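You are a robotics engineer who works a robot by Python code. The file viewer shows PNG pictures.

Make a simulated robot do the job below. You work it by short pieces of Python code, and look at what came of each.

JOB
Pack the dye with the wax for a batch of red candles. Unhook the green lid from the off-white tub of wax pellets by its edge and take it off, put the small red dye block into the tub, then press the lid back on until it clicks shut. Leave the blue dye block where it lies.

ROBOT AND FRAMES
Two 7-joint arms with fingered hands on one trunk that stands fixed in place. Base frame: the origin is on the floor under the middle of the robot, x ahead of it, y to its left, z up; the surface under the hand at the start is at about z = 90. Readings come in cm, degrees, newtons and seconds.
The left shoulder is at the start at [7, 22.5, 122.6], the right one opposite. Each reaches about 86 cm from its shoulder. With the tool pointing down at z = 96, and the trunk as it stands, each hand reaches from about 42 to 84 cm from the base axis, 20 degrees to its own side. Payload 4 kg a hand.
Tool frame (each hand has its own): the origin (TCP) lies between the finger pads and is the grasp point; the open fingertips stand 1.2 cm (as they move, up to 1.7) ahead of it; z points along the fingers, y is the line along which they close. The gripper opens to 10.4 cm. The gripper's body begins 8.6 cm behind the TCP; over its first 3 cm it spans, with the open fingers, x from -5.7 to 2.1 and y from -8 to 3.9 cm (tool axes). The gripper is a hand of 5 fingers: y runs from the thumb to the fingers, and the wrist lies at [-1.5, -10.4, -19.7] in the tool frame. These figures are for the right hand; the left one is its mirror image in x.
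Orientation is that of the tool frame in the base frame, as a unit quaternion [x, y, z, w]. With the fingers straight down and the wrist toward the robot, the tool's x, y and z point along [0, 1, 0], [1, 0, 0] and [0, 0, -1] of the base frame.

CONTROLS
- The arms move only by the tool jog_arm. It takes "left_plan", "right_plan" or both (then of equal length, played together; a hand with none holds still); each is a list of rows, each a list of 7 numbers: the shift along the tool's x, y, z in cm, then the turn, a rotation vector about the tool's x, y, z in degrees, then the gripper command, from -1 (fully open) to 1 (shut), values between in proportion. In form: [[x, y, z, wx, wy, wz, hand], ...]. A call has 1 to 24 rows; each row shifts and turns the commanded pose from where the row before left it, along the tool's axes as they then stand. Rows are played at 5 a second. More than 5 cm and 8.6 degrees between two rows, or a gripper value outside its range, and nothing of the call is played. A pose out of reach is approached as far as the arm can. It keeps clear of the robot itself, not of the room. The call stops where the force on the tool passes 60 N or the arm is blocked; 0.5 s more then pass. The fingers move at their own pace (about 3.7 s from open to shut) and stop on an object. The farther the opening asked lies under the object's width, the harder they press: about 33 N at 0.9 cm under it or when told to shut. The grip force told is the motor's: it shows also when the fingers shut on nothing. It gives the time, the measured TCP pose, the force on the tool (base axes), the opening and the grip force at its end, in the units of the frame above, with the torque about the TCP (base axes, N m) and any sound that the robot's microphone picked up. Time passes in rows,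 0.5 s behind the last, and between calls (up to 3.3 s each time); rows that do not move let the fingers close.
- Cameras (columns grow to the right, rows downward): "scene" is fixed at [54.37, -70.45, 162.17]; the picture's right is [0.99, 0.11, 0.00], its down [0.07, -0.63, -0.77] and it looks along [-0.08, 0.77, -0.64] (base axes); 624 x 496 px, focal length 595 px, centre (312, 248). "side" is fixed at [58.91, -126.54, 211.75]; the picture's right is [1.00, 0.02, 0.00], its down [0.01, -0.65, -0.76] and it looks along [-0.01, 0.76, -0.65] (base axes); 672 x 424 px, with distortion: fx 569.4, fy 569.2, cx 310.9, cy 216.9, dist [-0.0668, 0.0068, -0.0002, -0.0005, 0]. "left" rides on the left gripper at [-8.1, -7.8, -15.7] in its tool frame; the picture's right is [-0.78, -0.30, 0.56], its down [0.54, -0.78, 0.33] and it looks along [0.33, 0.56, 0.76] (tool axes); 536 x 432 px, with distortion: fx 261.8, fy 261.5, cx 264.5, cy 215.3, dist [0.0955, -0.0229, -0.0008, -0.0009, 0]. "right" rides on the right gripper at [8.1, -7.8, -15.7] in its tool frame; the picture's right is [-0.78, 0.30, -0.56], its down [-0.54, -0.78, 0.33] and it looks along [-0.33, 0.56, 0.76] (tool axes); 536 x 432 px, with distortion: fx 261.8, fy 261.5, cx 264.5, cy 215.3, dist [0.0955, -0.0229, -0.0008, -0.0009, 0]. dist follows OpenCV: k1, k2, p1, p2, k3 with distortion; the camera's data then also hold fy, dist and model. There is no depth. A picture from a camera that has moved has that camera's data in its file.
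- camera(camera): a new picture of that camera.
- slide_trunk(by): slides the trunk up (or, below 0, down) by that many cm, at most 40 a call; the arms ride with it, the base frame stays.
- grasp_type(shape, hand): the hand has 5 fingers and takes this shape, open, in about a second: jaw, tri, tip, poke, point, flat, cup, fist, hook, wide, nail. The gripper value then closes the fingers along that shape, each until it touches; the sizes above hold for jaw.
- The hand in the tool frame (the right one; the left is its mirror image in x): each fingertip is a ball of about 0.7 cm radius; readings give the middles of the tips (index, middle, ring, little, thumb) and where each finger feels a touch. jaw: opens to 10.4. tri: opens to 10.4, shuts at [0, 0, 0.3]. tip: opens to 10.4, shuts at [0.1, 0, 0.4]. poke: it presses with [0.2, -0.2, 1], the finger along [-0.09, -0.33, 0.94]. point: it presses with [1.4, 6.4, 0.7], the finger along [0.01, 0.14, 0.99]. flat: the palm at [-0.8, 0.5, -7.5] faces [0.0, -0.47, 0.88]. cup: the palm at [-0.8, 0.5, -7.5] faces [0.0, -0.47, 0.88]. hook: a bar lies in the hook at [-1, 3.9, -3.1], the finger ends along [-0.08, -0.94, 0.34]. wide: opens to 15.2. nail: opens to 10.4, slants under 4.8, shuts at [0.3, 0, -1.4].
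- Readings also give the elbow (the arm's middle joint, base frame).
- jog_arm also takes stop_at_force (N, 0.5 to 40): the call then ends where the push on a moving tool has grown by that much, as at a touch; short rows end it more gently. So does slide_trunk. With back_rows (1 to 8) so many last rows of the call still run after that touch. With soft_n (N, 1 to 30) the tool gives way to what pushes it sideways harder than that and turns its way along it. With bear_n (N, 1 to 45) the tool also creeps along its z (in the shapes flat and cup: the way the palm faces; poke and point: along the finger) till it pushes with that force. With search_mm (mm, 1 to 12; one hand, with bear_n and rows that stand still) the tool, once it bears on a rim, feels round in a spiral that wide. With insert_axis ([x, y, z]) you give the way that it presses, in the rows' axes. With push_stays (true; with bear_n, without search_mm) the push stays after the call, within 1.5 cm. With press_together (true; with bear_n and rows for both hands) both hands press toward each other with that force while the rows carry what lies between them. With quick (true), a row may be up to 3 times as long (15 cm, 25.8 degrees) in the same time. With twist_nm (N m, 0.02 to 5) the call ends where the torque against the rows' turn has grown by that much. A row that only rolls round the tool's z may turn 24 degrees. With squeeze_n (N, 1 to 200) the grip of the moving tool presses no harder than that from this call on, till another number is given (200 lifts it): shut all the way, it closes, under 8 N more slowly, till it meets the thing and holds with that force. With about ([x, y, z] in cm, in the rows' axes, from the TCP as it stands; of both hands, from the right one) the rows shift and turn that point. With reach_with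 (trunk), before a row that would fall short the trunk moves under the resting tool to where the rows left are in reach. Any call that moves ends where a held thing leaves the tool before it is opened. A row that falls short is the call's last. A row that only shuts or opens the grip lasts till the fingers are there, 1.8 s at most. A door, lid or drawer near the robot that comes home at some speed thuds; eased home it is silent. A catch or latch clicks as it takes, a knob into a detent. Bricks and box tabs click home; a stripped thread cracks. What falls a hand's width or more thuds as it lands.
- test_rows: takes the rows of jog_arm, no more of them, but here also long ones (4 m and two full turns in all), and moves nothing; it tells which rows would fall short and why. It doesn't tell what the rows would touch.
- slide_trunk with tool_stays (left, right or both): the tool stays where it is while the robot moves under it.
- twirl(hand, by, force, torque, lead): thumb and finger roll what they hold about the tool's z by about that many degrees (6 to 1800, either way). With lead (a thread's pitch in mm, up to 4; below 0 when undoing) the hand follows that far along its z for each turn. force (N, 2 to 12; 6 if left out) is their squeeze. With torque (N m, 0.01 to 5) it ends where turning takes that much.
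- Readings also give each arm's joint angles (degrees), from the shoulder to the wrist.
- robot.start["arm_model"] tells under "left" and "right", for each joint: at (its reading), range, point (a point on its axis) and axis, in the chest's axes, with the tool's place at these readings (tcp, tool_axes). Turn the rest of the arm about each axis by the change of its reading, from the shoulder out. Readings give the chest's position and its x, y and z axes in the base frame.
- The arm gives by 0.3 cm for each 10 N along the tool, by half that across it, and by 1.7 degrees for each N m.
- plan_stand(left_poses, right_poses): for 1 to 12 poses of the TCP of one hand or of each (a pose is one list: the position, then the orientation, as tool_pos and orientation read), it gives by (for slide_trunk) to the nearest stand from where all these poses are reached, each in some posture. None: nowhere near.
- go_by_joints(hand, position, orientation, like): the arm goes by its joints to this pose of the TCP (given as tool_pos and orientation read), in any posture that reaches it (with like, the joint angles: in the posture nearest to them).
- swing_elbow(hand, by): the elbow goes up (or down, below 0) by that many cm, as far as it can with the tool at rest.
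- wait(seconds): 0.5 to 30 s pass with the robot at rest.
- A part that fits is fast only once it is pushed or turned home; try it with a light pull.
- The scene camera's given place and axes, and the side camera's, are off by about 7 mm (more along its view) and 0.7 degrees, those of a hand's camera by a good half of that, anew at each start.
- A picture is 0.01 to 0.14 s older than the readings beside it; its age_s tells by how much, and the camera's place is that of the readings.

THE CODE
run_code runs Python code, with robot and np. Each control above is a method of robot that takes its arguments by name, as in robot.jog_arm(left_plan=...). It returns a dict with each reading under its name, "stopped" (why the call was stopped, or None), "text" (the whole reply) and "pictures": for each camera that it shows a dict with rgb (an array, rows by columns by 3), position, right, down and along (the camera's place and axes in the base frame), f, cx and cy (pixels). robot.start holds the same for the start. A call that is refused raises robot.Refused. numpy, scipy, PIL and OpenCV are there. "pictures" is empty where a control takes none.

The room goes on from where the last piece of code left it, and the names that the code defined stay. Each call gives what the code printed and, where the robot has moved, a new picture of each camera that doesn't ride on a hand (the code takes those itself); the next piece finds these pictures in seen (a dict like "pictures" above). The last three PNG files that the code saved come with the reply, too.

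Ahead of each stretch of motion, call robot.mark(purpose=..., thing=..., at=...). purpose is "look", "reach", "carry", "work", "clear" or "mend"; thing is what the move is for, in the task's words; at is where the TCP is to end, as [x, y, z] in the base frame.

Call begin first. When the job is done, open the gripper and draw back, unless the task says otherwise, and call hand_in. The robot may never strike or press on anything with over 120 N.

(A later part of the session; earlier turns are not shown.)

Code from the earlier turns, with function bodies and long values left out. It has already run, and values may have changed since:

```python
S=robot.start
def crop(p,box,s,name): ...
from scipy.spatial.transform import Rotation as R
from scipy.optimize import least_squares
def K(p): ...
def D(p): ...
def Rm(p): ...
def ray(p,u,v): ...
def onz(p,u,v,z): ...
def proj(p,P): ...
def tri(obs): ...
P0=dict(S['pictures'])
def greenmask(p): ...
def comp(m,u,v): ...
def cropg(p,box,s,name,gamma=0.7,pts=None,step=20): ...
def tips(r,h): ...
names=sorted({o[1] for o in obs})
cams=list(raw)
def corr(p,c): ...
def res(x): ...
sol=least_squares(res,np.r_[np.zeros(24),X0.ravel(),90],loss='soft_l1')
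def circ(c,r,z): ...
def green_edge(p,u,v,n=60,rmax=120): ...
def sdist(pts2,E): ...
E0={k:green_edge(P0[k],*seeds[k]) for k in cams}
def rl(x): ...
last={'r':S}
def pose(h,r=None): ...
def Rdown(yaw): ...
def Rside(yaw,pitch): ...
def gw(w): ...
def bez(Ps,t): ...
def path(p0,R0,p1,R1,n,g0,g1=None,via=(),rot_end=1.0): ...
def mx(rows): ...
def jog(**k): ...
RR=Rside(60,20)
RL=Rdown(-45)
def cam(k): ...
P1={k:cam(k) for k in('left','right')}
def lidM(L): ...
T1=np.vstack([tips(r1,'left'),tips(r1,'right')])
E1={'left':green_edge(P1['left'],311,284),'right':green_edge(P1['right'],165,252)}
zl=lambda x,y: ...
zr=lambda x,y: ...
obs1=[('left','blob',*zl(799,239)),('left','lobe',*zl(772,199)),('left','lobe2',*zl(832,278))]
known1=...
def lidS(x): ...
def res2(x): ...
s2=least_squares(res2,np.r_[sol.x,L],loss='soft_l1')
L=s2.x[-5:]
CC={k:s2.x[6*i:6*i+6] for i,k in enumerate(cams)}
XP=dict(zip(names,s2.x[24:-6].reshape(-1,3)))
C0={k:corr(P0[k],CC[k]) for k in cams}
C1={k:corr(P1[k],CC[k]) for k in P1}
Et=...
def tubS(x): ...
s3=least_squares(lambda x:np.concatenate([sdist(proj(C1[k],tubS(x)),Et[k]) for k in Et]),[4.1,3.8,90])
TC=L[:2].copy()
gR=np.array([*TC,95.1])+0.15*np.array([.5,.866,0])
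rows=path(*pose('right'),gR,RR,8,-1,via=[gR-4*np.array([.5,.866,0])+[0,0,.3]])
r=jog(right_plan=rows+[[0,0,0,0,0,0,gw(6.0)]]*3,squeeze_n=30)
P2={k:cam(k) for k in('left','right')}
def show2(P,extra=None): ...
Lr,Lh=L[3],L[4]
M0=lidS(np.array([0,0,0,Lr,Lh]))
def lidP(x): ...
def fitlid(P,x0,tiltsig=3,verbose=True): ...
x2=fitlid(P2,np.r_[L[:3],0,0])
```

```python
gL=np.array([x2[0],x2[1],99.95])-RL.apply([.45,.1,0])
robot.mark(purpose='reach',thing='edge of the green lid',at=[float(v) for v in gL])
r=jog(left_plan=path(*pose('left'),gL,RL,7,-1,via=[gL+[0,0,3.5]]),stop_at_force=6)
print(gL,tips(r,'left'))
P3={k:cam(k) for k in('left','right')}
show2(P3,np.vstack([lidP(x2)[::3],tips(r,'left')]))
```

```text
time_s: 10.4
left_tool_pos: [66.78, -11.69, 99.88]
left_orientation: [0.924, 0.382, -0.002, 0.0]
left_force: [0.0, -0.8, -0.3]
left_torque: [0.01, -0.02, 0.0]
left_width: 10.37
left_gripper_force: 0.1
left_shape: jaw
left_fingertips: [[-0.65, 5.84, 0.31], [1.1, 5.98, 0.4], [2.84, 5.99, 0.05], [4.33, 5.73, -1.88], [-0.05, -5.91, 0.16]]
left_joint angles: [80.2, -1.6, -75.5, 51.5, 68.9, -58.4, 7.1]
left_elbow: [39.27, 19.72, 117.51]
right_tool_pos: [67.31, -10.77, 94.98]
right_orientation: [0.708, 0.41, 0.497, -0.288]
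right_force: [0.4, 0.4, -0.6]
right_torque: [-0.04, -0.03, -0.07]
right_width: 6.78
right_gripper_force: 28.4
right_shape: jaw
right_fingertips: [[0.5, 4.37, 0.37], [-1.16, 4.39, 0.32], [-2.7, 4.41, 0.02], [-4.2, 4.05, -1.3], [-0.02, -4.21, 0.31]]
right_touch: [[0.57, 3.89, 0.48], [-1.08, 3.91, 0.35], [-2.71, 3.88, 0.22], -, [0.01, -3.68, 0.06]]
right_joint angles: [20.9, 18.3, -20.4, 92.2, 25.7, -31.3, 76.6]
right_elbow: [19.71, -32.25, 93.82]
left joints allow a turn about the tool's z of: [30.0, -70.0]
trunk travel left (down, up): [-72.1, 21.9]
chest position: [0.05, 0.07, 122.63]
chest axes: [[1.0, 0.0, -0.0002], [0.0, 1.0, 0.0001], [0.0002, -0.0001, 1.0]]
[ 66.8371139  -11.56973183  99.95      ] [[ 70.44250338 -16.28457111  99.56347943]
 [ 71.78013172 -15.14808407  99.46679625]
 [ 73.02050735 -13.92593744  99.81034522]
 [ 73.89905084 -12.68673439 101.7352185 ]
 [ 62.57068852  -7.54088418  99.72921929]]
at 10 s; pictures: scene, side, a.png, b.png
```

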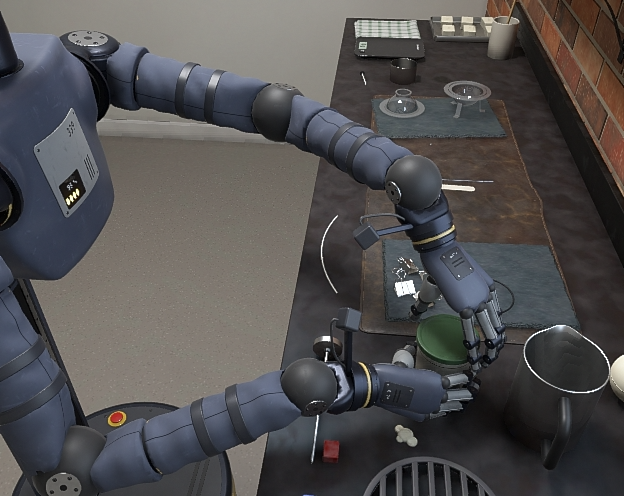

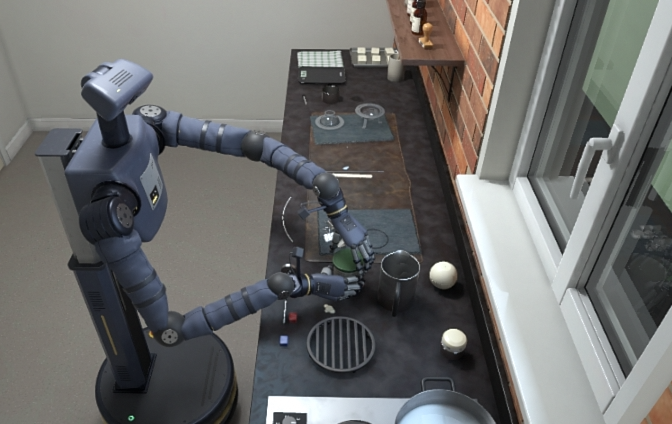

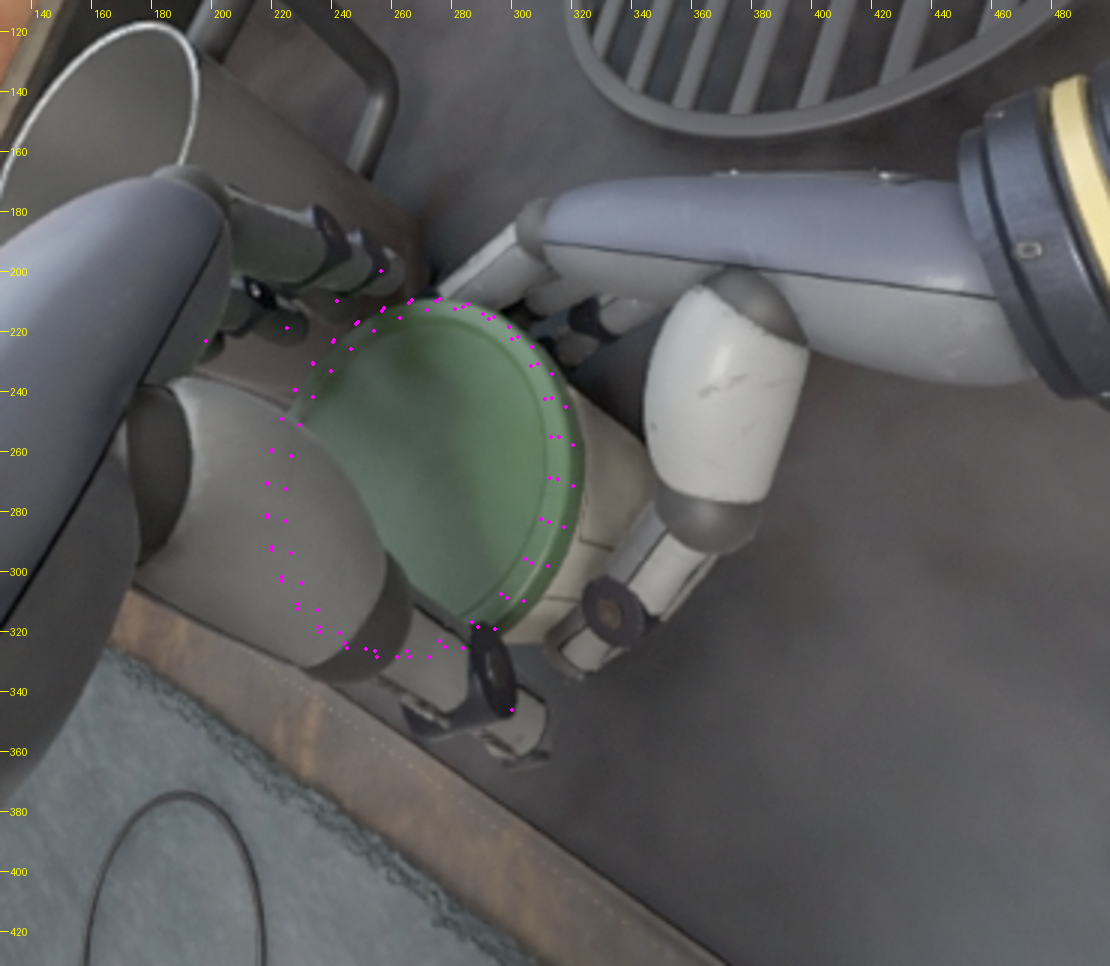

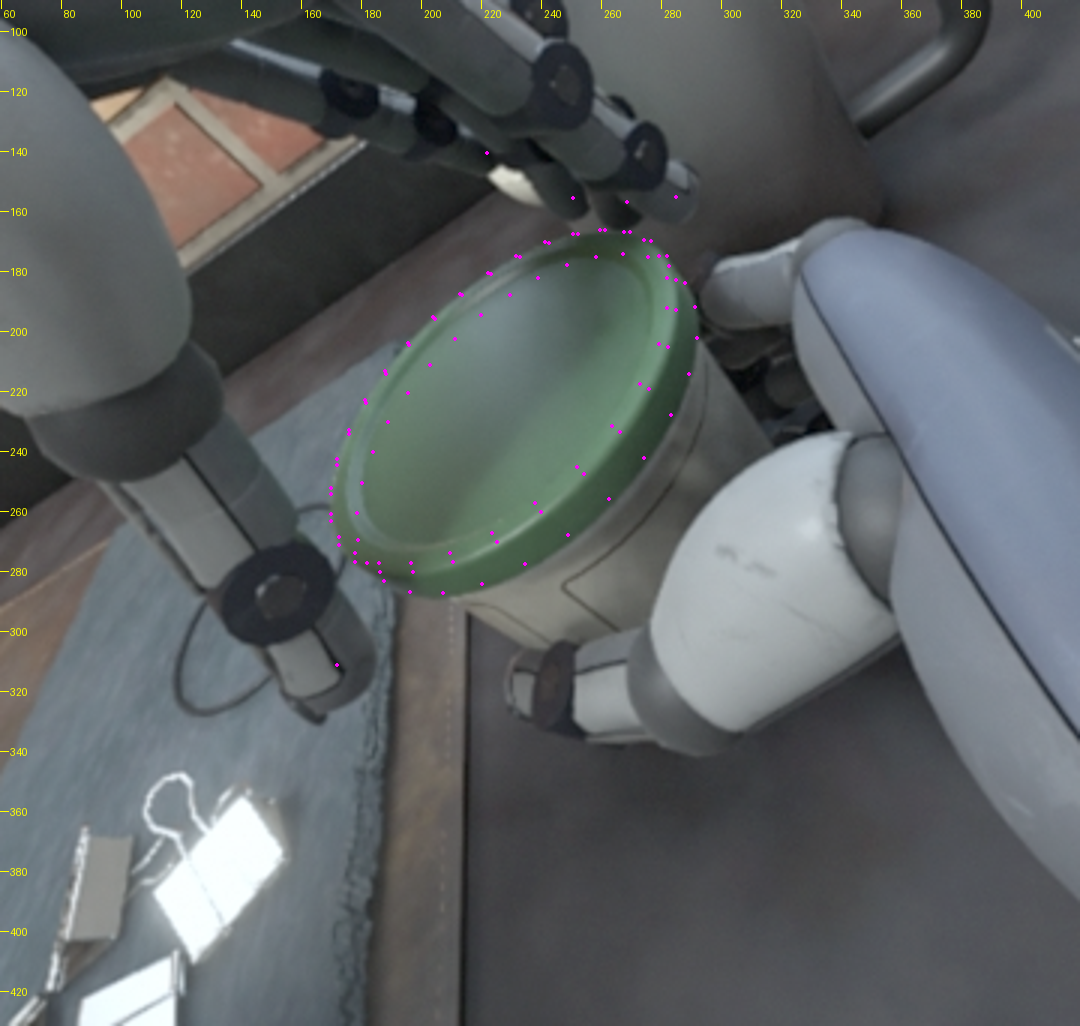

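```python
r=jog(left_plan=[[0,0,-0.05,0,0,0,gw(9.4)]]+[[0,0,0,0,0,0,gw(6.8)]]*3,squeeze_n=33)
r4=r
P4={k:cam(k) for k in('left','right')}
x4=fitlid(P4,x2)
print(tips(r,'left'))
show2(P4,np.vstack([lidP(x4)[::3],tips(r,'left')]))
```

```text
time_s: 12.1
left_tool_pos: [66.68, -11.61, 100.02]
left_orientation: [0.925, 0.379, -0.002, -0.001]
left_force: [-3.2, 2.1, 1.3]
left_mean force: [-3.89, 1.89, 1.88]
left_torque: [0.04, 0.08, -0.13]
left_width: 9.21
left_gripper_force: 33.4
left_shape: jaw
left_fingertips: [[-0.68, 5.1, 0.51], [1.14, 5.36, 0.38], [2.69, 5.02, -0.03], [4.28, 5.0, -1.53], [-0.02, -4.54, 0.48]]
left_touch: [[-0.58, 4.75, 0.13], [1.21, 4.9, 0.42], -, -, [0.03, -4.05, 0.07]]
left_joint angles: [80.2, -1.5, -75.5, 51.6, 69.2, -58.7, 6.6]
left_elbow: [39.27, 19.72, 117.51]
right_tool_pos: [67.34, -10.93, 95.07]
right_orientation: [0.708, 0.411, 0.495, -0.29]
right_force: [3.9, -1.8, 0.8]
right_mean force: [3.68, -1.58, -0.2]
right_torque: [-0.03, 0.06, 0.13]
right_width: 6.79
right_gripper_force: 27.8
right_shape: jaw
right_fingertips: [[0.69, 4.32, 0.44], [-1.16, 4.39, 0.32], [-2.8, 4.37, 0.01], [-4.2, 4.05, -1.3], [0.05, -4.09, 0.33]]
right_touch: [[0.6, 3.99, 0.38], [-1.09, 3.94, 0.25], [-2.74, 3.87, 0.05], -, [0.01, -3.71, 0.04]]
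right_joint angles: [21.3, 18.7, -20.6, 91.9, 26.4, -31.2, 76.5]
right_elbow: [20.22, -32.32, 93.61]
left joints allow a turn about the tool's z of: [30.0, -70.0]
trunk travel left (down, up): [-72.1, 21.9]
chest position: [0.03, 0.08, 122.63]
chest axes: [[1.0, 0.0, -0.0001], [0.0, 1.0, 0.0], [0.0001, 0.0, 1.0]]
[ 67.22 -11.42 100.26  -0.21   1.82] {'left': 38, 'right': 72} 0.69
[[ 69.77167777 -15.72074481  99.494828  ]
 [ 71.25143944 -14.6290087   99.61859255]
 [ 72.11908064 -13.29931201 100.0251703 ]
 [ 73.24461502 -12.16991508 101.52054146]
 [ 63.4780835   -8.38909374  99.55535647]]
at 12 s; pictures: scene, side, a.png, b.png
```

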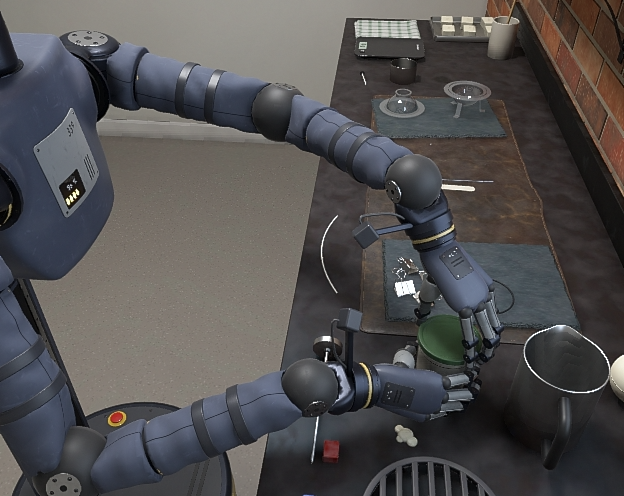

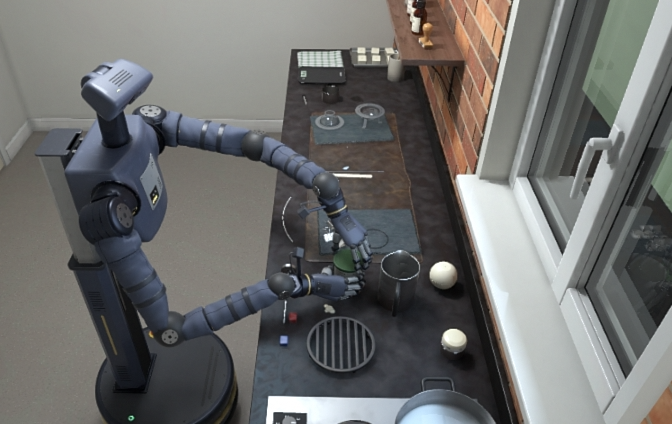

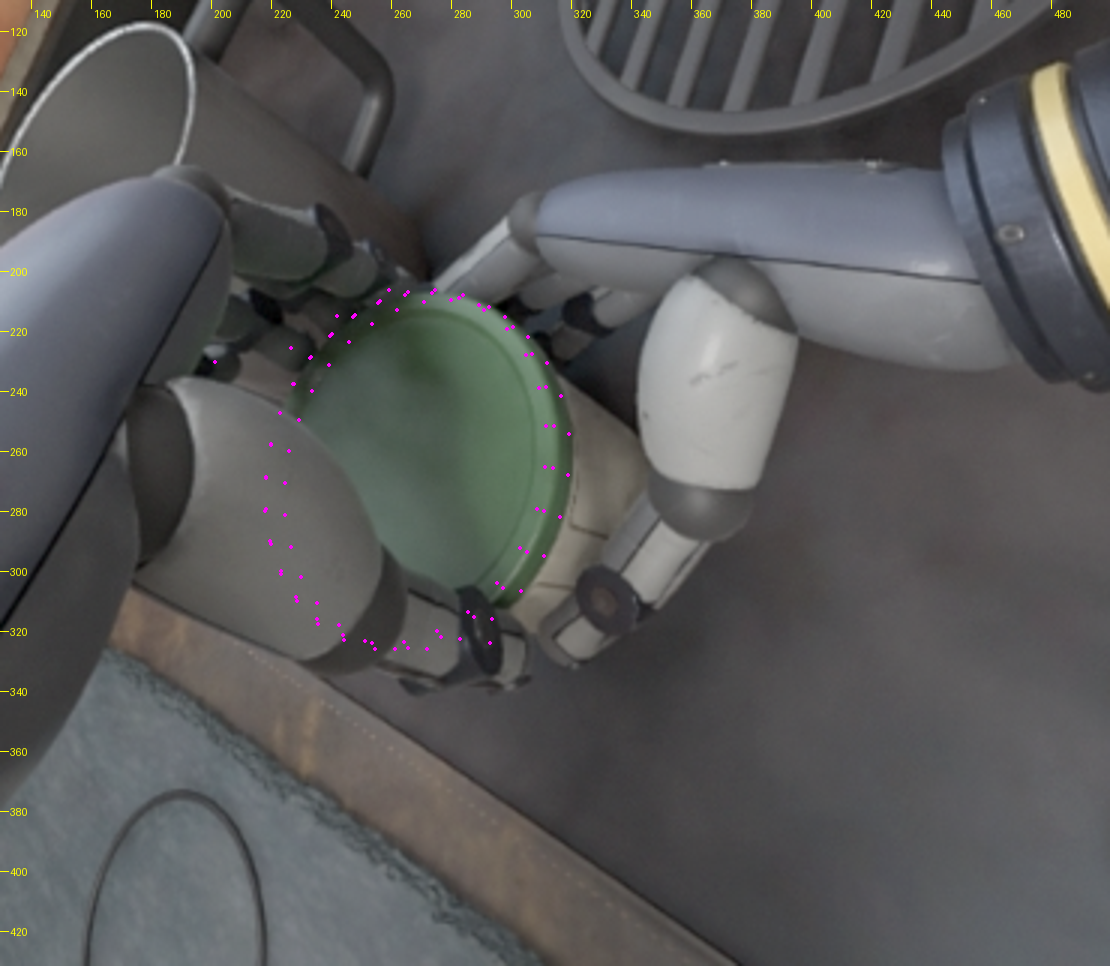

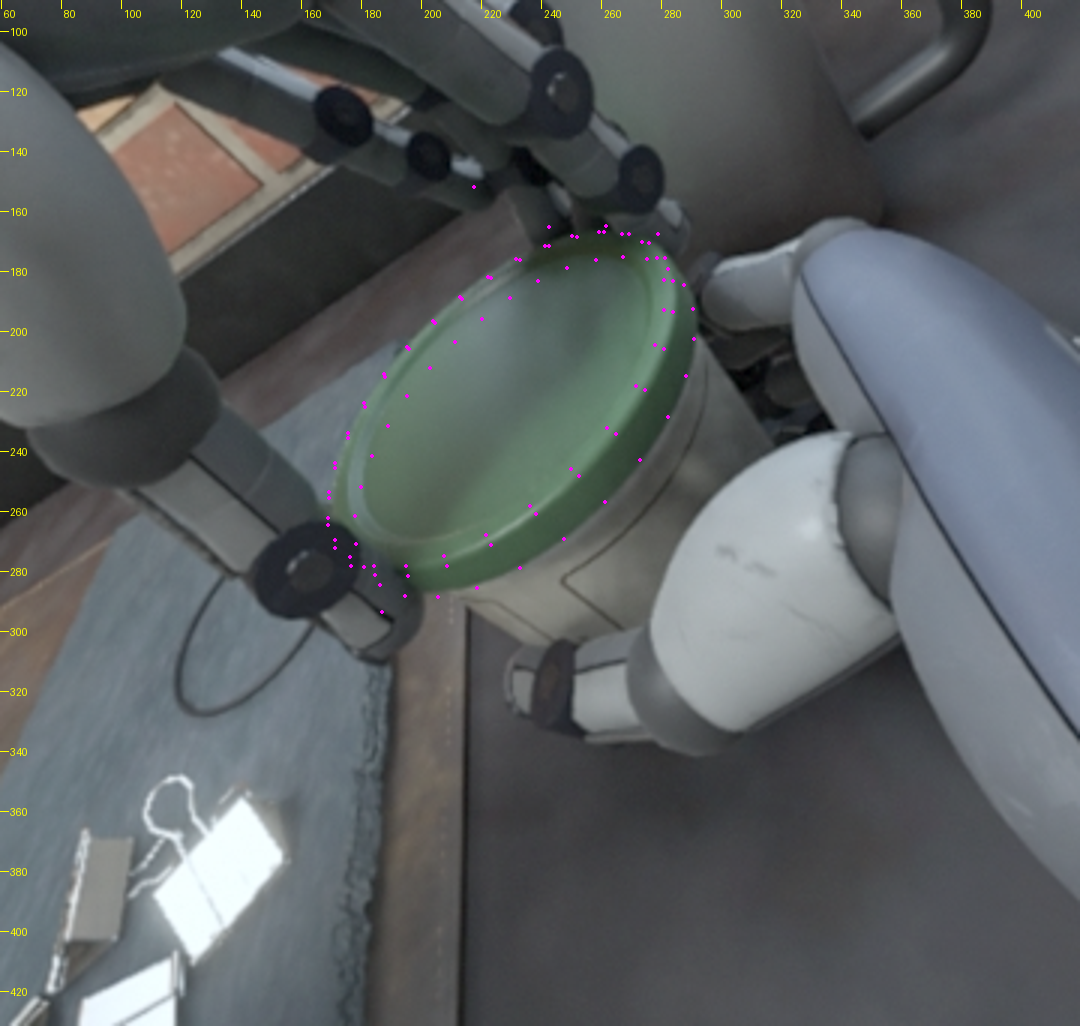

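```python
robot.mark(purpose='work',thing='unhook the green lid by its edge',at=[66.6,-11.5,100.8])
dn=RR.inv().apply([0,0,-0.05])
rl_=[[0,-0.1 if i<2 else 0,-0.05,-1,0,0,gw(6.8)] for i in range(6)]
# pivot about the thumb-side edge, worked into the TCP rows
piv=np.array([0.4,-4.05,0.2])
def about(rows,piv):
    out=[]
    for w in rows:
        d=np.array(w[:3])+piv-R.from_rotvec(np.radians(w[3:6])).apply(piv); out.append([*map(float,d),*w[3:]])
    return out
rr_=[[*map(float,dn*(1 if i<4 else 0)),0,0,0,gw(6.0)] for i in range(6)]
r=jog(left_plan=about(rl_,piv),right_plan=rr_)
P5={k:cam(k) for k in('left','right')}
show2(P5)
```

```text
time_s: 13.9
left_tool_pos: [66.64, -11.55, 100.76]
left_orientation: [0.922, 0.384, 0.021, 0.05]
left_force: [-1.7, 0.3, 0.3]
left_torque: [0.0, 0.04, -0.03]
left_width: 9.3
left_gripper_force: 33.0
left_shape: jaw
left_fingertips: [[-0.62, 5.07, 0.48], [1.11, 5.33, 0.49], [2.69, 5.02, -0.03], [4.28, 5.0, -1.53], [-0.08, -4.49, 0.57]]
left_touch: [[-0.49, 4.78, 0.15], [1.09, 4.79, 0.52], -, -, [-0.08, -3.98, 0.11]]
left_joint angles: [78.2, 3.5, -75.3, 60.8, 64.4, -53.6, 12.4]
left_elbow: [39.54, 22.38, 116.44]
right_tool_pos: [67.27, -10.93, 94.91]
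right_orientation: [0.709, 0.409, 0.498, -0.286]
right_force: [2.4, -1.6, 2.8]
right_torque: [-0.08, -0.09, 0.04]
right_width: 6.45
right_gripper_force: 19.6
right_shape: jaw
right_fingertips: [[0.55, 4.35, 0.35], [-1.05, 4.27, 0.37], [-2.7, 4.48, -0.03], [-4.22, 3.75, -1.21], [0.14, -4.1, 0.38]]
right_touch: [[0.5, 3.91, 0.29], [-1.09, 3.92, 0.25], [-2.7, 3.94, 0.09], [-4.1, 3.3, -0.85], [0.14, -3.65, 0.01]]
right_joint angles: [20.8, 18.1, -20.2, 92.1, 25.2, -31.1, 76.6]
right_elbow: [19.83, -32.17, 94.05]
left joints allow a turn about the tool's z of: [40.0, -80.0]
right joints allow a turn about the tool's z of: [180.0, -130.0]
trunk travel left (down, up): [-72.1, 21.9]
chest position: [0.02, 0.07, 122.63]
chest axes: [[1.0, 0.0, 0.0001], [0.0, 1.0, 0.0001], [-0.0001, -0.0001, 1.0]]
heard: pop
at 14 s; pictures: scene, side, a.png, b.png
```

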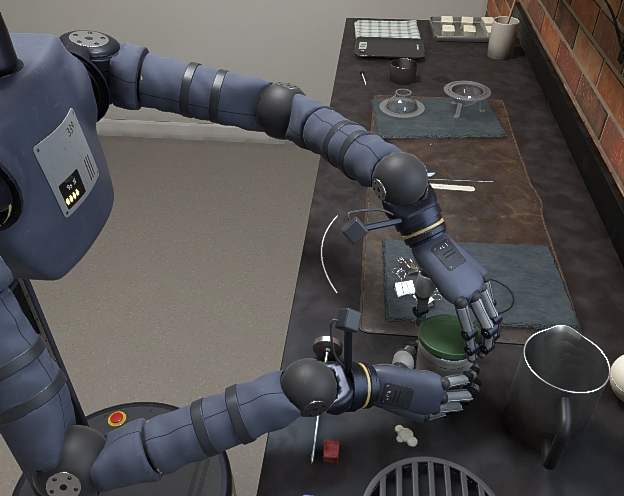

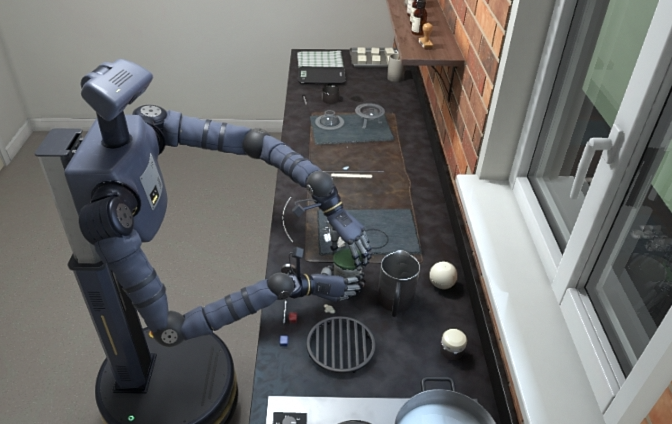

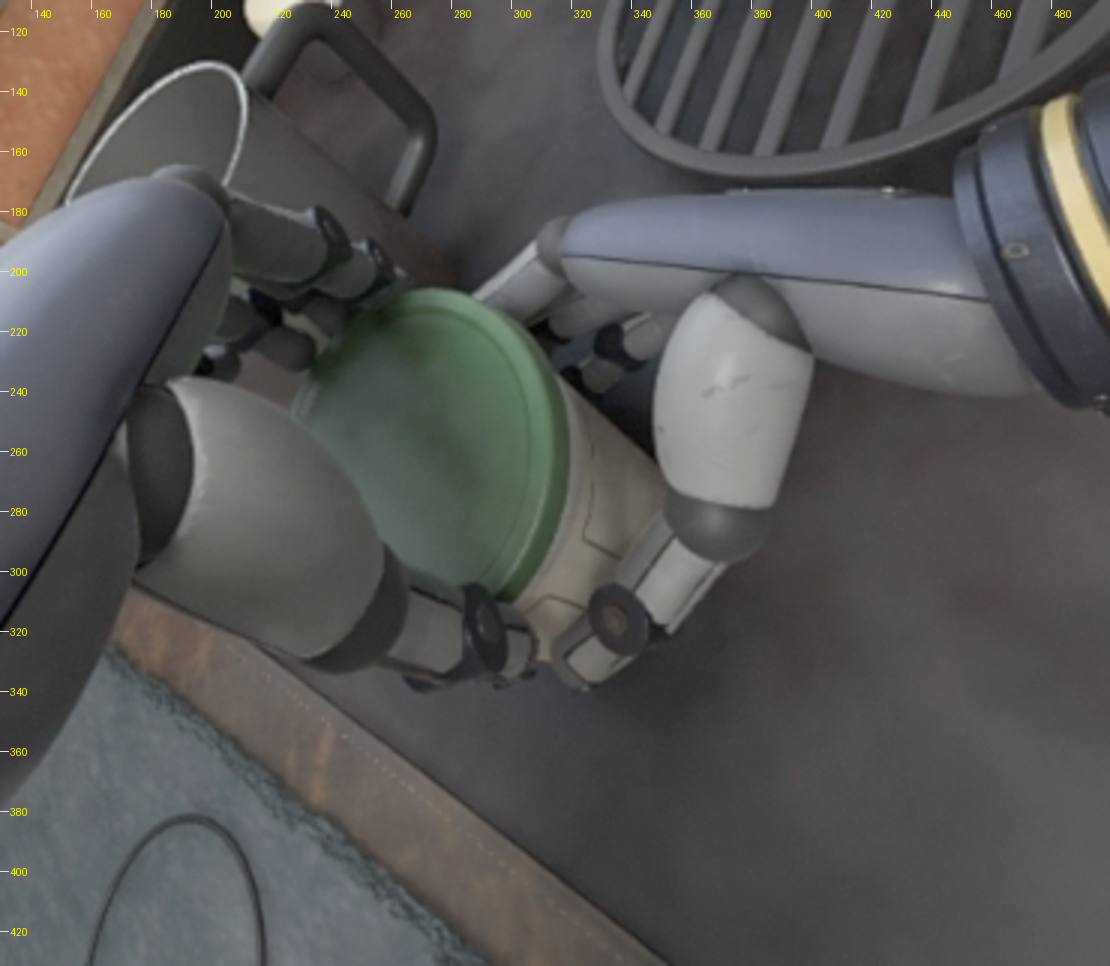

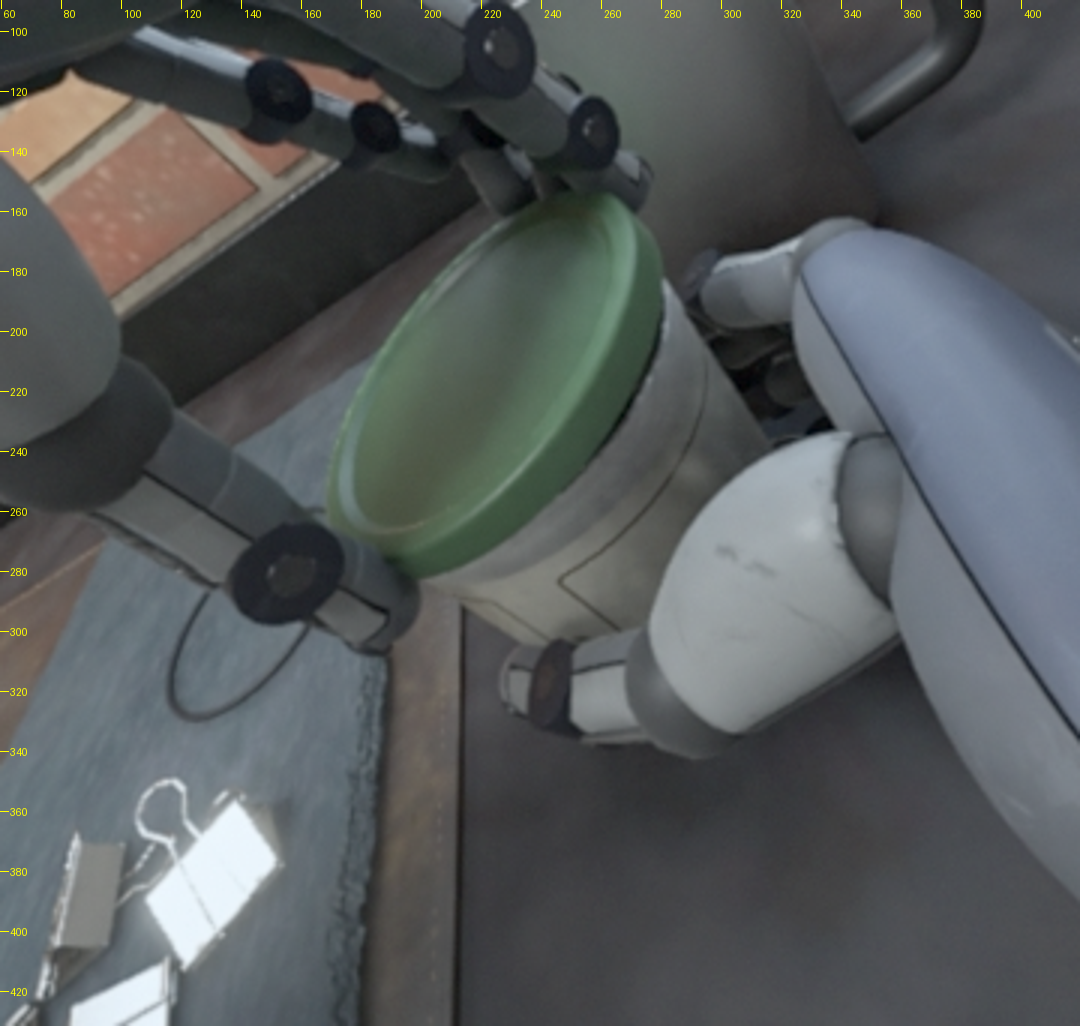

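```python
gLid=gw(6.8)
waitL=np.array([65.5,9,109.])
robot.mark(purpose='carry',thing='green lid',at=[float(v) for v in waitL])
p,Rc=pose('left')
up=[0.3,0.5,0.8]; rows=[[*map(float,Rc.inv().apply([0,0,u])),0,0,0,gLid] for u in up]
p1=p+[0,0,sum(up)]
rows+=path(p1,Rc,waitL,RL,11,gLid,via=[p1+[0,0,7]])
print(mx(rows))
r=jog(left_plan=rows); r6=r
P6={k:cam(k) for k in('left','right')}
cropg(P6['left'],(0,0,536,432),2,'a.png',step=40);cropg(P6['right'],(130,130,350,350),4.5,'b.png')
cropg(P0['scene'],(305,425,355,475),16,'c.png',step=5)
```

```text
(np.float64(3.29), np.float64(0.75))
time_s: 17.5
left_tool_pos: [65.63, 9.09, 108.92]
left_orientation: [0.924, 0.382, 0.0, -0.001]
left_force: [1.4, -0.8, -0.4]
left_torque: [0.01, 0.02, 0.0]
left_width: 9.09
left_gripper_force: 33.2
left_shape: jaw
left_fingertips: [[-0.61, 4.87, 0.49], [1.11, 5.33, 0.49], [2.81, 4.9, 0.04], [4.19, 4.86, -1.43], [-0.1, -4.41, 0.39]]
left_touch: [[-0.49, 4.51, 0.24], [1.0, 4.76, 0.46], [2.64, 4.55, 0.4], -, [0.05, -4.03, 0.3]]
left_joint angles: [83.4, 29.0, -67.7, 76.0, 80.0, -70.1, -0.8]
left_elbow: [36.43, 36.75, 120.21]
right_tool_pos: [67.23, -10.88, 94.91]
right_orientation: [0.709, 0.409, 0.498, -0.285]
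right_force: [-0.7, -0.3, 3.3]
right_torque: [-0.09, -0.09, -0.01]
right_width: 6.66
right_gripper_force: 23.1
right_shape: jaw
right_fingertips: [[0.55, 4.35, 0.35], [-1.05, 4.27, 0.37], [-2.81, 4.23, -0.06], [-4.23, 3.71, -1.27], [0.11, -4.18, 0.33]]
right_touch: [[0.49, 3.92, 0.28], [-1.11, 3.79, 0.2], [-2.76, 3.85, 0.11], [-4.1, 3.34, -1.05], [0.18, -3.84, 0.0]]
right_joint angles: [20.7, 18.1, -20.2, 92.1, 25.0, -31.0, 76.6]
right_elbow: [20.13, -32.02, 93.45]
left joints allow a turn about the tool's z of: [60.0, -140.0]
trunk travel left (down, up): [-72.1, 21.9]
chest position: [0.01, 0.09, 122.66]
chest axes: [[1.0, 0.0, 0.0001], [0.0, 1.0, -0.0001], [-0.0001, 0.0001, 1.0]]
at 18 s; pictures: scene, side, a.png, b.png, c.png
```

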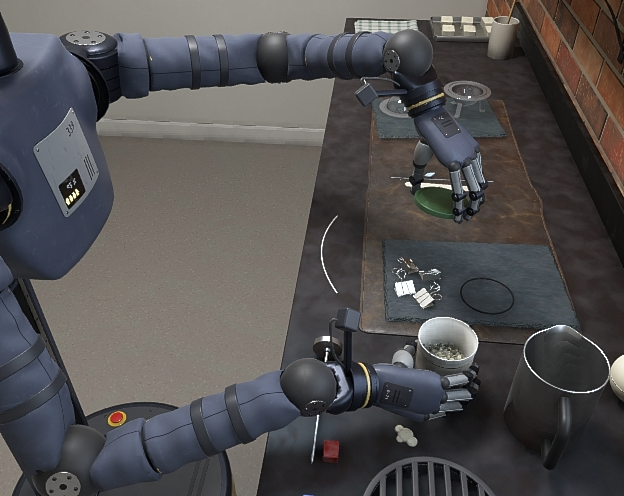

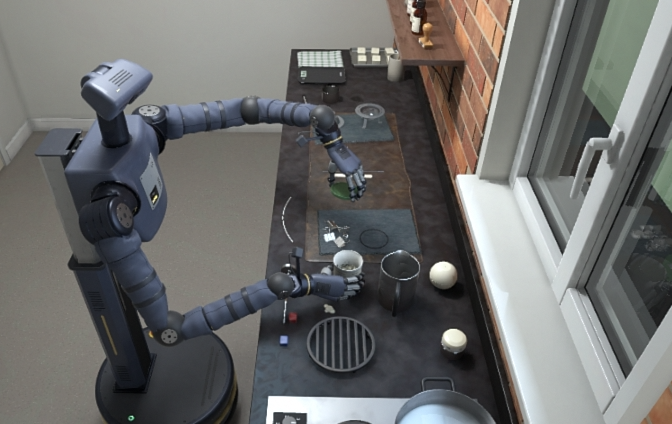

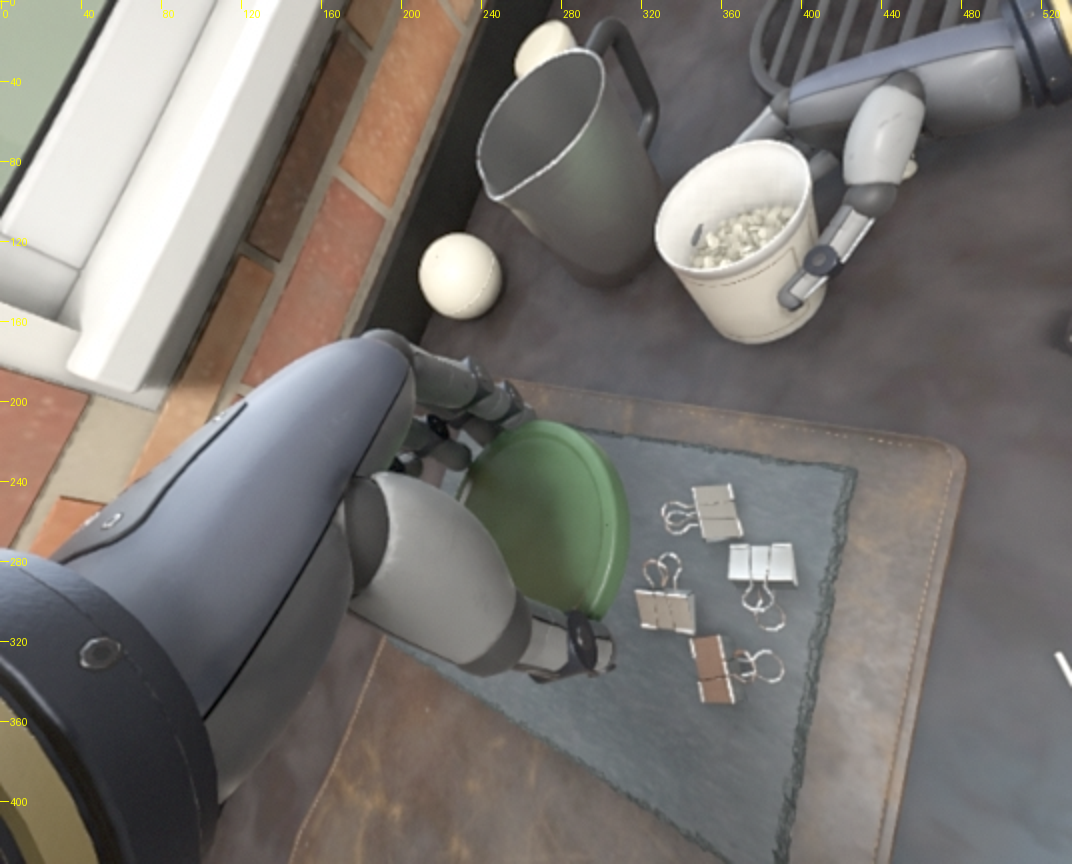

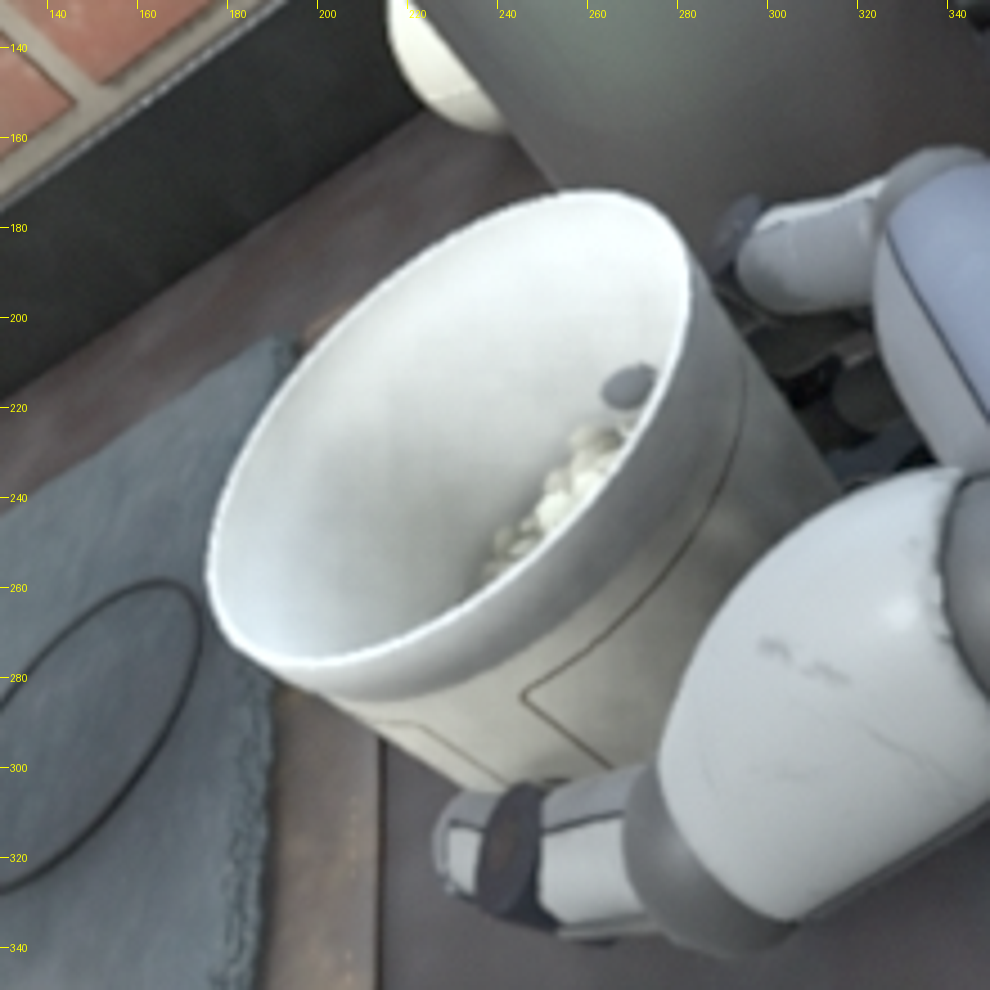

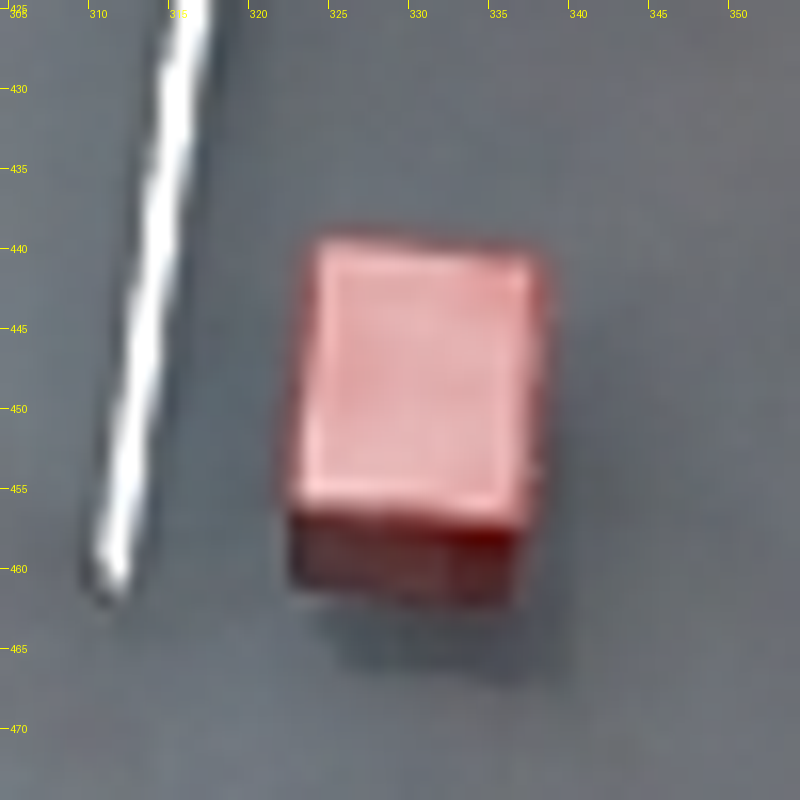

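```python
zs=lambda x,y:(305+x/16-.5,425+y/16-.5)
top=[zs(*q) for q in[(311,236),(543,252),(527,526),(293,505)]]
zt=91.1
cor=np.array([onz(C0['scene'],*q,zt) for q in top]); print(cor,cor.mean(0))
print('edges',[np.round(cor[(i+1)%4]-cor[i],2) for i in range(4)])
for z in(89.7,89.9,90.1): print(z,onz(C0['scene'],*zs(515,610),z),onz(C0['scene'],*zs(290,590),z))
print('rod',onz(C0['scene'],*zs(112,585),90.1),onz(C0['scene'],*zs(190,5),90.1))
cr=np.array([onz(C0['right'],x/3.2-.5,y/3.2-.5,zt) for x,y in[(272,745),(327,772),(300,804),(245,778)]]);print(cr,cr.mean(0))
BC=cor.mean(0)
RB=Rdown(90)
hovB=np.array([BC[0],BC[1],98.5])
p,Rc=pose('right')
back=p-6.5*np.array([.5,.866,0])+[0,0,1.5]
rowsA=path(p,Rc,back,Rc,4,-1)+path(back,Rc,hovB,RB,14,-1,via=[back+[-3,-5,5]])
print(mx(rowsA)); print(robot.test_rows(right_plan=rowsA+[[0,0,7.3,0,0,0,-1]])['text'])
```

```text
[[ 50.94605882 -23.62566645  91.1       ]
 [ 52.91015319 -23.57541851  91.1       ]
 [ 52.96370615 -26.14529842  91.1       ]
 [ 51.02760048 -26.15447217  91.1       ]] [ 51.96187966 -24.87521389  91.1       ]
edges [array([1.96, 0.05, 0.  ]), array([ 0.05, -2.57,  0.  ]), array([-1.94, -0.01,  0.  ]), array([-0.08,  2.53,  0.  ])]
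89.7 [ 52.88969306 -26.07042602  89.7       ] [ 51.00583123 -26.08261878  89.7       ]
89.9 [ 52.89429066 -26.19093036  89.9       ] [ 51.01563539 -26.20308942  89.9       ]
90.1 [ 52.89888827 -26.3114347   90.1       ] [ 51.02543955 -26.32356006  90.1       ]
rod [ 49.54888151 -26.43174487  90.1       ] [ 49.63028619 -20.79445598  90.1       ]
[[ 53.06132084 -23.65488422  91.1       ]
 [ 53.017225   -26.29148301  91.1       ]
 [ 51.11557129 -26.23776054  91.1       ]
 [ 51.1629544  -23.69973399  91.1       ]] [ 52.08926788 -24.97096544  91.1       ]
(np.float64(2.07), np.float64(12.4))
every row is in reach
right fingertips at the last pose, as now bent (base frame): [[51.3, -20.6, 90.8], [53.0, -20.6, 90.8], [54.7, -20.6, 91.2], [56.1, -21.2, 92.5], [51.8, -29.1, 90.8]]
at 21 s; pictures: scene, side
```

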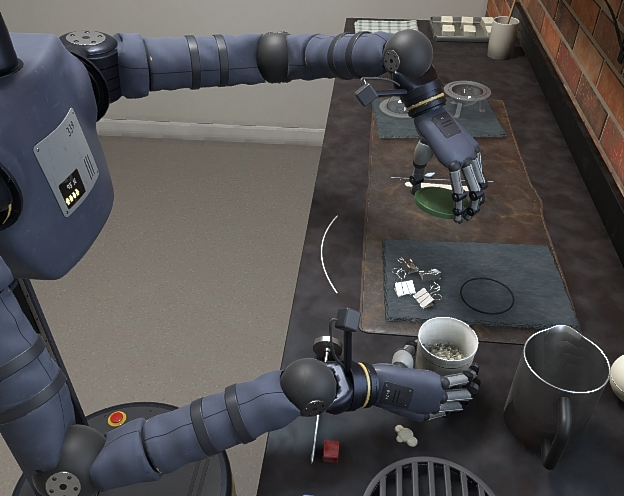

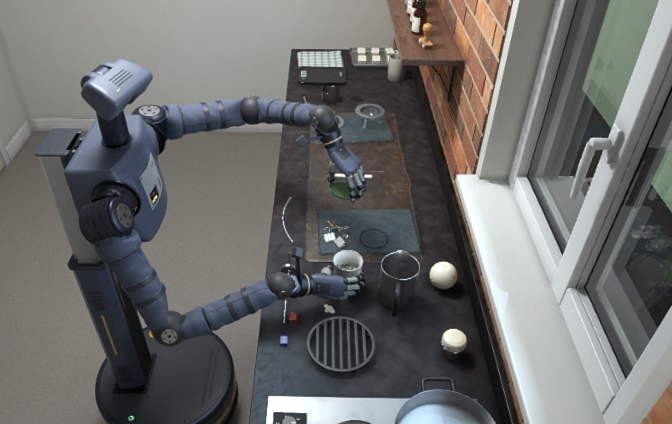

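```python
BC=(cor.mean(0)+cr.mean(0))/2
def trap(t,a=0.2):
    t=np.clip(t,0,1); v=1/(1-a)
    return v*t*t/(2*a) if t<a else (1-v*(1-t)**2/(2*a) if t>1-a else v*(t-a/2))
def poses(p0,R0,p1,R1,n,via=(),r0=0,r1=1,a=.25):
    rv=(R0.inv()*R1).as_rotvec()
    return [(bez([p0,*via,p1],trap(i/n,a)),R0*R.from_rotvec(rv*trap((i/n-r0)/(r1-r0),.12))) for i in range(n+1)]
def torows(ps,g):
    g=np.broadcast_to(g,len(ps)-1)
    return [[*map(float,Ra.inv().apply(pb-pa)),*map(float,np.degrees((Ra.inv()*Rb).as_rotvec())),float(gg)] for (pa,Ra),(pb,Rb),gg in zip(ps[:-1],ps[1:],g)]
RB=Rdown(90.5); hovB=np.array([BC[0]+.1,BC[1],97.5])
ap=np.array([.5,.866,0])
ps=poses(p,Rc,hovB,RB,23,via=[p-13*ap+[0,0,1.5],p-15*ap+[-2,0,7]],r0=.2,a=.12)
ft=np.array(S['right_fingertips'])
for q,Rq in ps:
    t=q+Rq.apply(ft); print(np.round(q,1),'tub',np.round(np.linalg.norm(t[:,:2]-x2[:2],axis=1).min()-4.7,1),'zmin',t[:,2].min().round(1))
rowsA=[[0,0,0,0,0,0,-1]]+torows(ps,-1)
print(mx(rowsA),robot.test_rows(right_plan=rowsA)['text'])
```

```text
[ 67.2 -10.9  94.9] tub 0.9 zmin 91.6
[ 67.1 -11.2  95. ] tub 0.9 zmin 91.6
[ 66.5 -12.1  95.1] tub 0.9 zmin 91.7
[ 65.7 -13.4  95.3] tub 1.3 zmin 92.0
[ 64.9 -14.8  95.7] tub 2.0 zmin 92.3
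[ 64.  -16.1  96. ] tub 2.8 zmin 92.7
[ 63.3 -17.2  96.4] tub 3.5 zmin 93.3
[ 62.5 -18.2  96.8] tub 3.9 zmin 94.2
[ 61.8 -19.2  97.2] tub 4.1 zmin 95.2
[ 61.1 -20.   97.6] tub 4.2 zmin 96.2
[ 60.4 -20.8  97.9] tub 4.3 zmin 96.3
[ 59.7 -21.4  98.3] tub 4.4 zmin 96.4
[ 59.  -22.   98.6] tub 4.5 zmin 96.5
[ 58.3 -22.5  98.8] tub 4.7 zmin 96.6
[ 57.7 -23.   99. ] tub 5.1 zmin 96.8
[ 57.  -23.4  99.1] tub 5.6 zmin 96.9
[ 56.3 -23.7  99.2] tub 6.1 zmin 97.1
[ 55.6 -24.   99.1] tub 6.4 zmin 97.2
[ 54.9 -24.2  99. ] tub 6.7 zmin 97.3
[ 54.2 -24.5  98.7] tub 7.1 zmin 97.4
[ 53.4 -24.7  98.4] tub 7.5 zmin 97.4
[ 52.7 -24.8  97.9] tub 8.1 zmin 97.3
[ 52.3 -24.9  97.6] tub 8.5 zmin 97.3
[ 52.1 -24.9  97.5] tub 8.7 zmin 97.1
(np.float64(1.67), np.float64(8.16)) every row is in reach
right fingertips at the last pose, as now bent (base frame): [[51.4, -20.7, 97.1], [53.1, -20.7, 97.1], [54.8, -20.7, 97.5], [56.3, -21.3, 98.8], [52.0, -29.2, 97.1]]
at 25 s; pictures: scene, side
```

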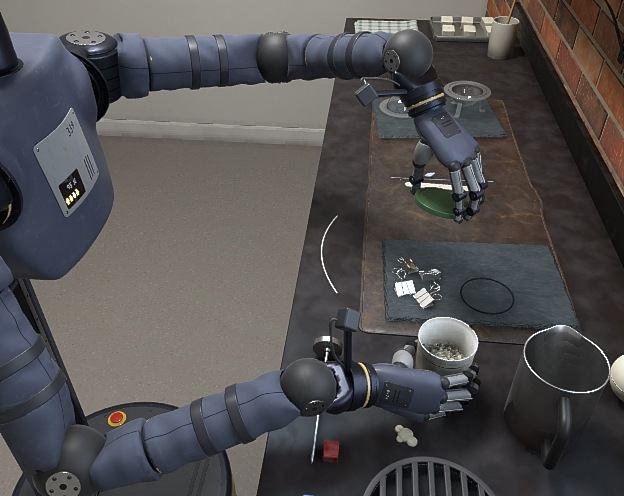

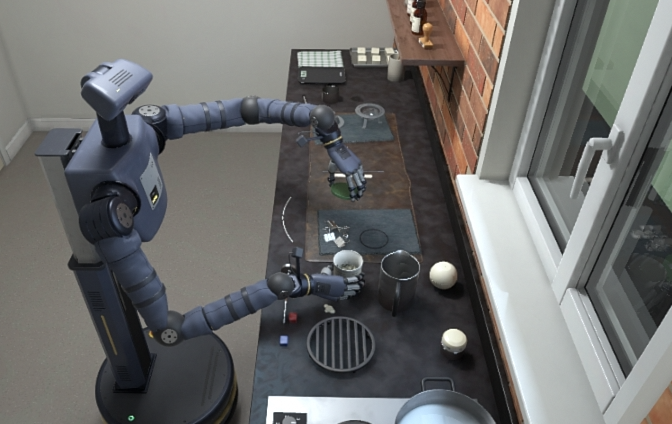

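```python
robot.mark(purpose='reach',thing='small red dye block',at=[float(v) for v in hovB])
r=jog(right_plan=rowsA)
r=robot.grasp_type(shape='tip',hand='right'); last['r']=r; print(r['text']); r7=r
P7={k:cam(k) for k in('left','right')}
def blockM(c,z0=89.85,z1=91.1): return np.array([[c[0]+a*.97,c[1]+b*1.27,z] for a in(-1,1) for b in(-1,1) for z in(z0,z1)])
cropg(P7['left'],(0,0,536,432),2,'a.png',step=40)
cropg(P7['right'],(150,150,370,380),4.5,'b.png',pts=proj(corr(P7['right'],CC['right']),np.vstack([blockM(BC),tips(r,'right')])))
```

```text
time_s: 31.1
left_tool_pos: [65.67, 9.04, 108.93]
left_orientation: [0.924, 0.382, -0.001, -0.001]
left_force: [-0.5, -0.3, -0.2]
left_torque: [-0.01, -0.04, -0.04]
left_width: 8.92
left_gripper_force: 32.8
left_shape: jaw
left_fingertips: [[-0.59, 4.74, 0.56], [1.23, 5.3, 0.54], [2.82, 4.78, 0.01], [4.19, 4.86, -1.43], [0.03, -4.49, 0.4]]
left_touch: [[-0.5, 4.5, 0.27], [1.12, 4.88, 0.47], [2.61, 4.5, 0.44], -, [0.08, -3.92, 0.23]]
left_joint angles: [83.5, 28.9, -67.8, 76.0, 80.0, -70.1, -0.8]
left_elbow: [36.57, 36.75, 120.1]
right_tool_pos: [52.22, -24.94, 97.38]
right_orientation: [-0.006, 1.0, 0.002, -0.002]
right_force: [-0.7, 0.5, 0.2]
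right_torque: [0.01, 0.01, 0.0]
right_width: 9.7
right_gripper_force: 0.2
right_shape: jaw
right_fingertips: [[0.57, 5.88, 0.28], [-1.07, 5.98, 0.36], [-2.77, 5.98, -0.04], [-4.34, 5.68, -1.97], [0.03, -5.81, 0.11]]
right_joint angles: [53.2, 50.1, -44.2, 87.9, 99.4, -86.9, -61.8]
right_elbow: [25.71, -46.87, 110.35]
right joints allow a turn about the tool's z of: [210.0, -120.0]
trunk travel left (down, up): [-72.1, 21.9]
chest position: [0.05, 0.07, 122.66]
chest axes: [[1.0, 0.0, -0.0002], [0.0, 1.0, 0.0001], [0.0002, -0.0001, 1.0]]
time_s: 32.0
left_tool_pos: [65.67, 9.05, 108.93]
left_orientation: [0.924, 0.382, -0.001, -0.001]
left_force: [-0.7, 0.8, -0.3]
left_torque: [-0.01, 0.01, -0.02]
left_width: 8.92
left_gripper_force: 32.9
left_shape: jaw
left_fingertips: [[-0.59, 4.74, 0.56], [1.23, 5.3, 0.54], [2.82, 4.78, 0.01], [4.19, 4.86, -1.43], [0.03, -4.49, 0.4]]
left_touch: [[-0.41, 4.49, 0.31], [1.09, 4.79, 0.5], [2.61, 4.57, 0.55], -, [0.13, -4.04, 0.21]]
left_joint angles: [83.5, 29.0, -67.8, 76.0, 80.0, -70.1, -0.8]
left_elbow: [36.57, 36.75, 120.1]
right_tool_pos: [52.22, -24.95, 97.39]
right_orientation: [-0.004, 1.0, 0.003, -0.001]
right_force: [0.3, -0.1, -0.6]
right_torque: [0.01, 0.02, 0.0]
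right_width: 9.16
right_gripper_force: 0.0
right_shape: tip
right_fingertips: [[-0.04, 5.82, 0.19], [-0.87, -0.3, -4.51], [-2.42, -0.59, -5.37], [-3.67, -0.94, -5.6], [0.03, -5.98, 0.07]]
right_joint angles: [53.1, 50.1, -44.1, 87.9, 99.5, -86.8, -61.7]
right_elbow: [25.71, -46.87, 110.35]
trunk travel left (down, up): [-72.1, 21.9]
chest position: [0.04, 0.07, 122.66]
chest axes: [[1.0, 0.0, -0.0002], [0.0, 1.0, 0.0001], [0.0002, -0.0001, 1.0]]
at 32 s; pictures: scene, side, a.png, b.png
```

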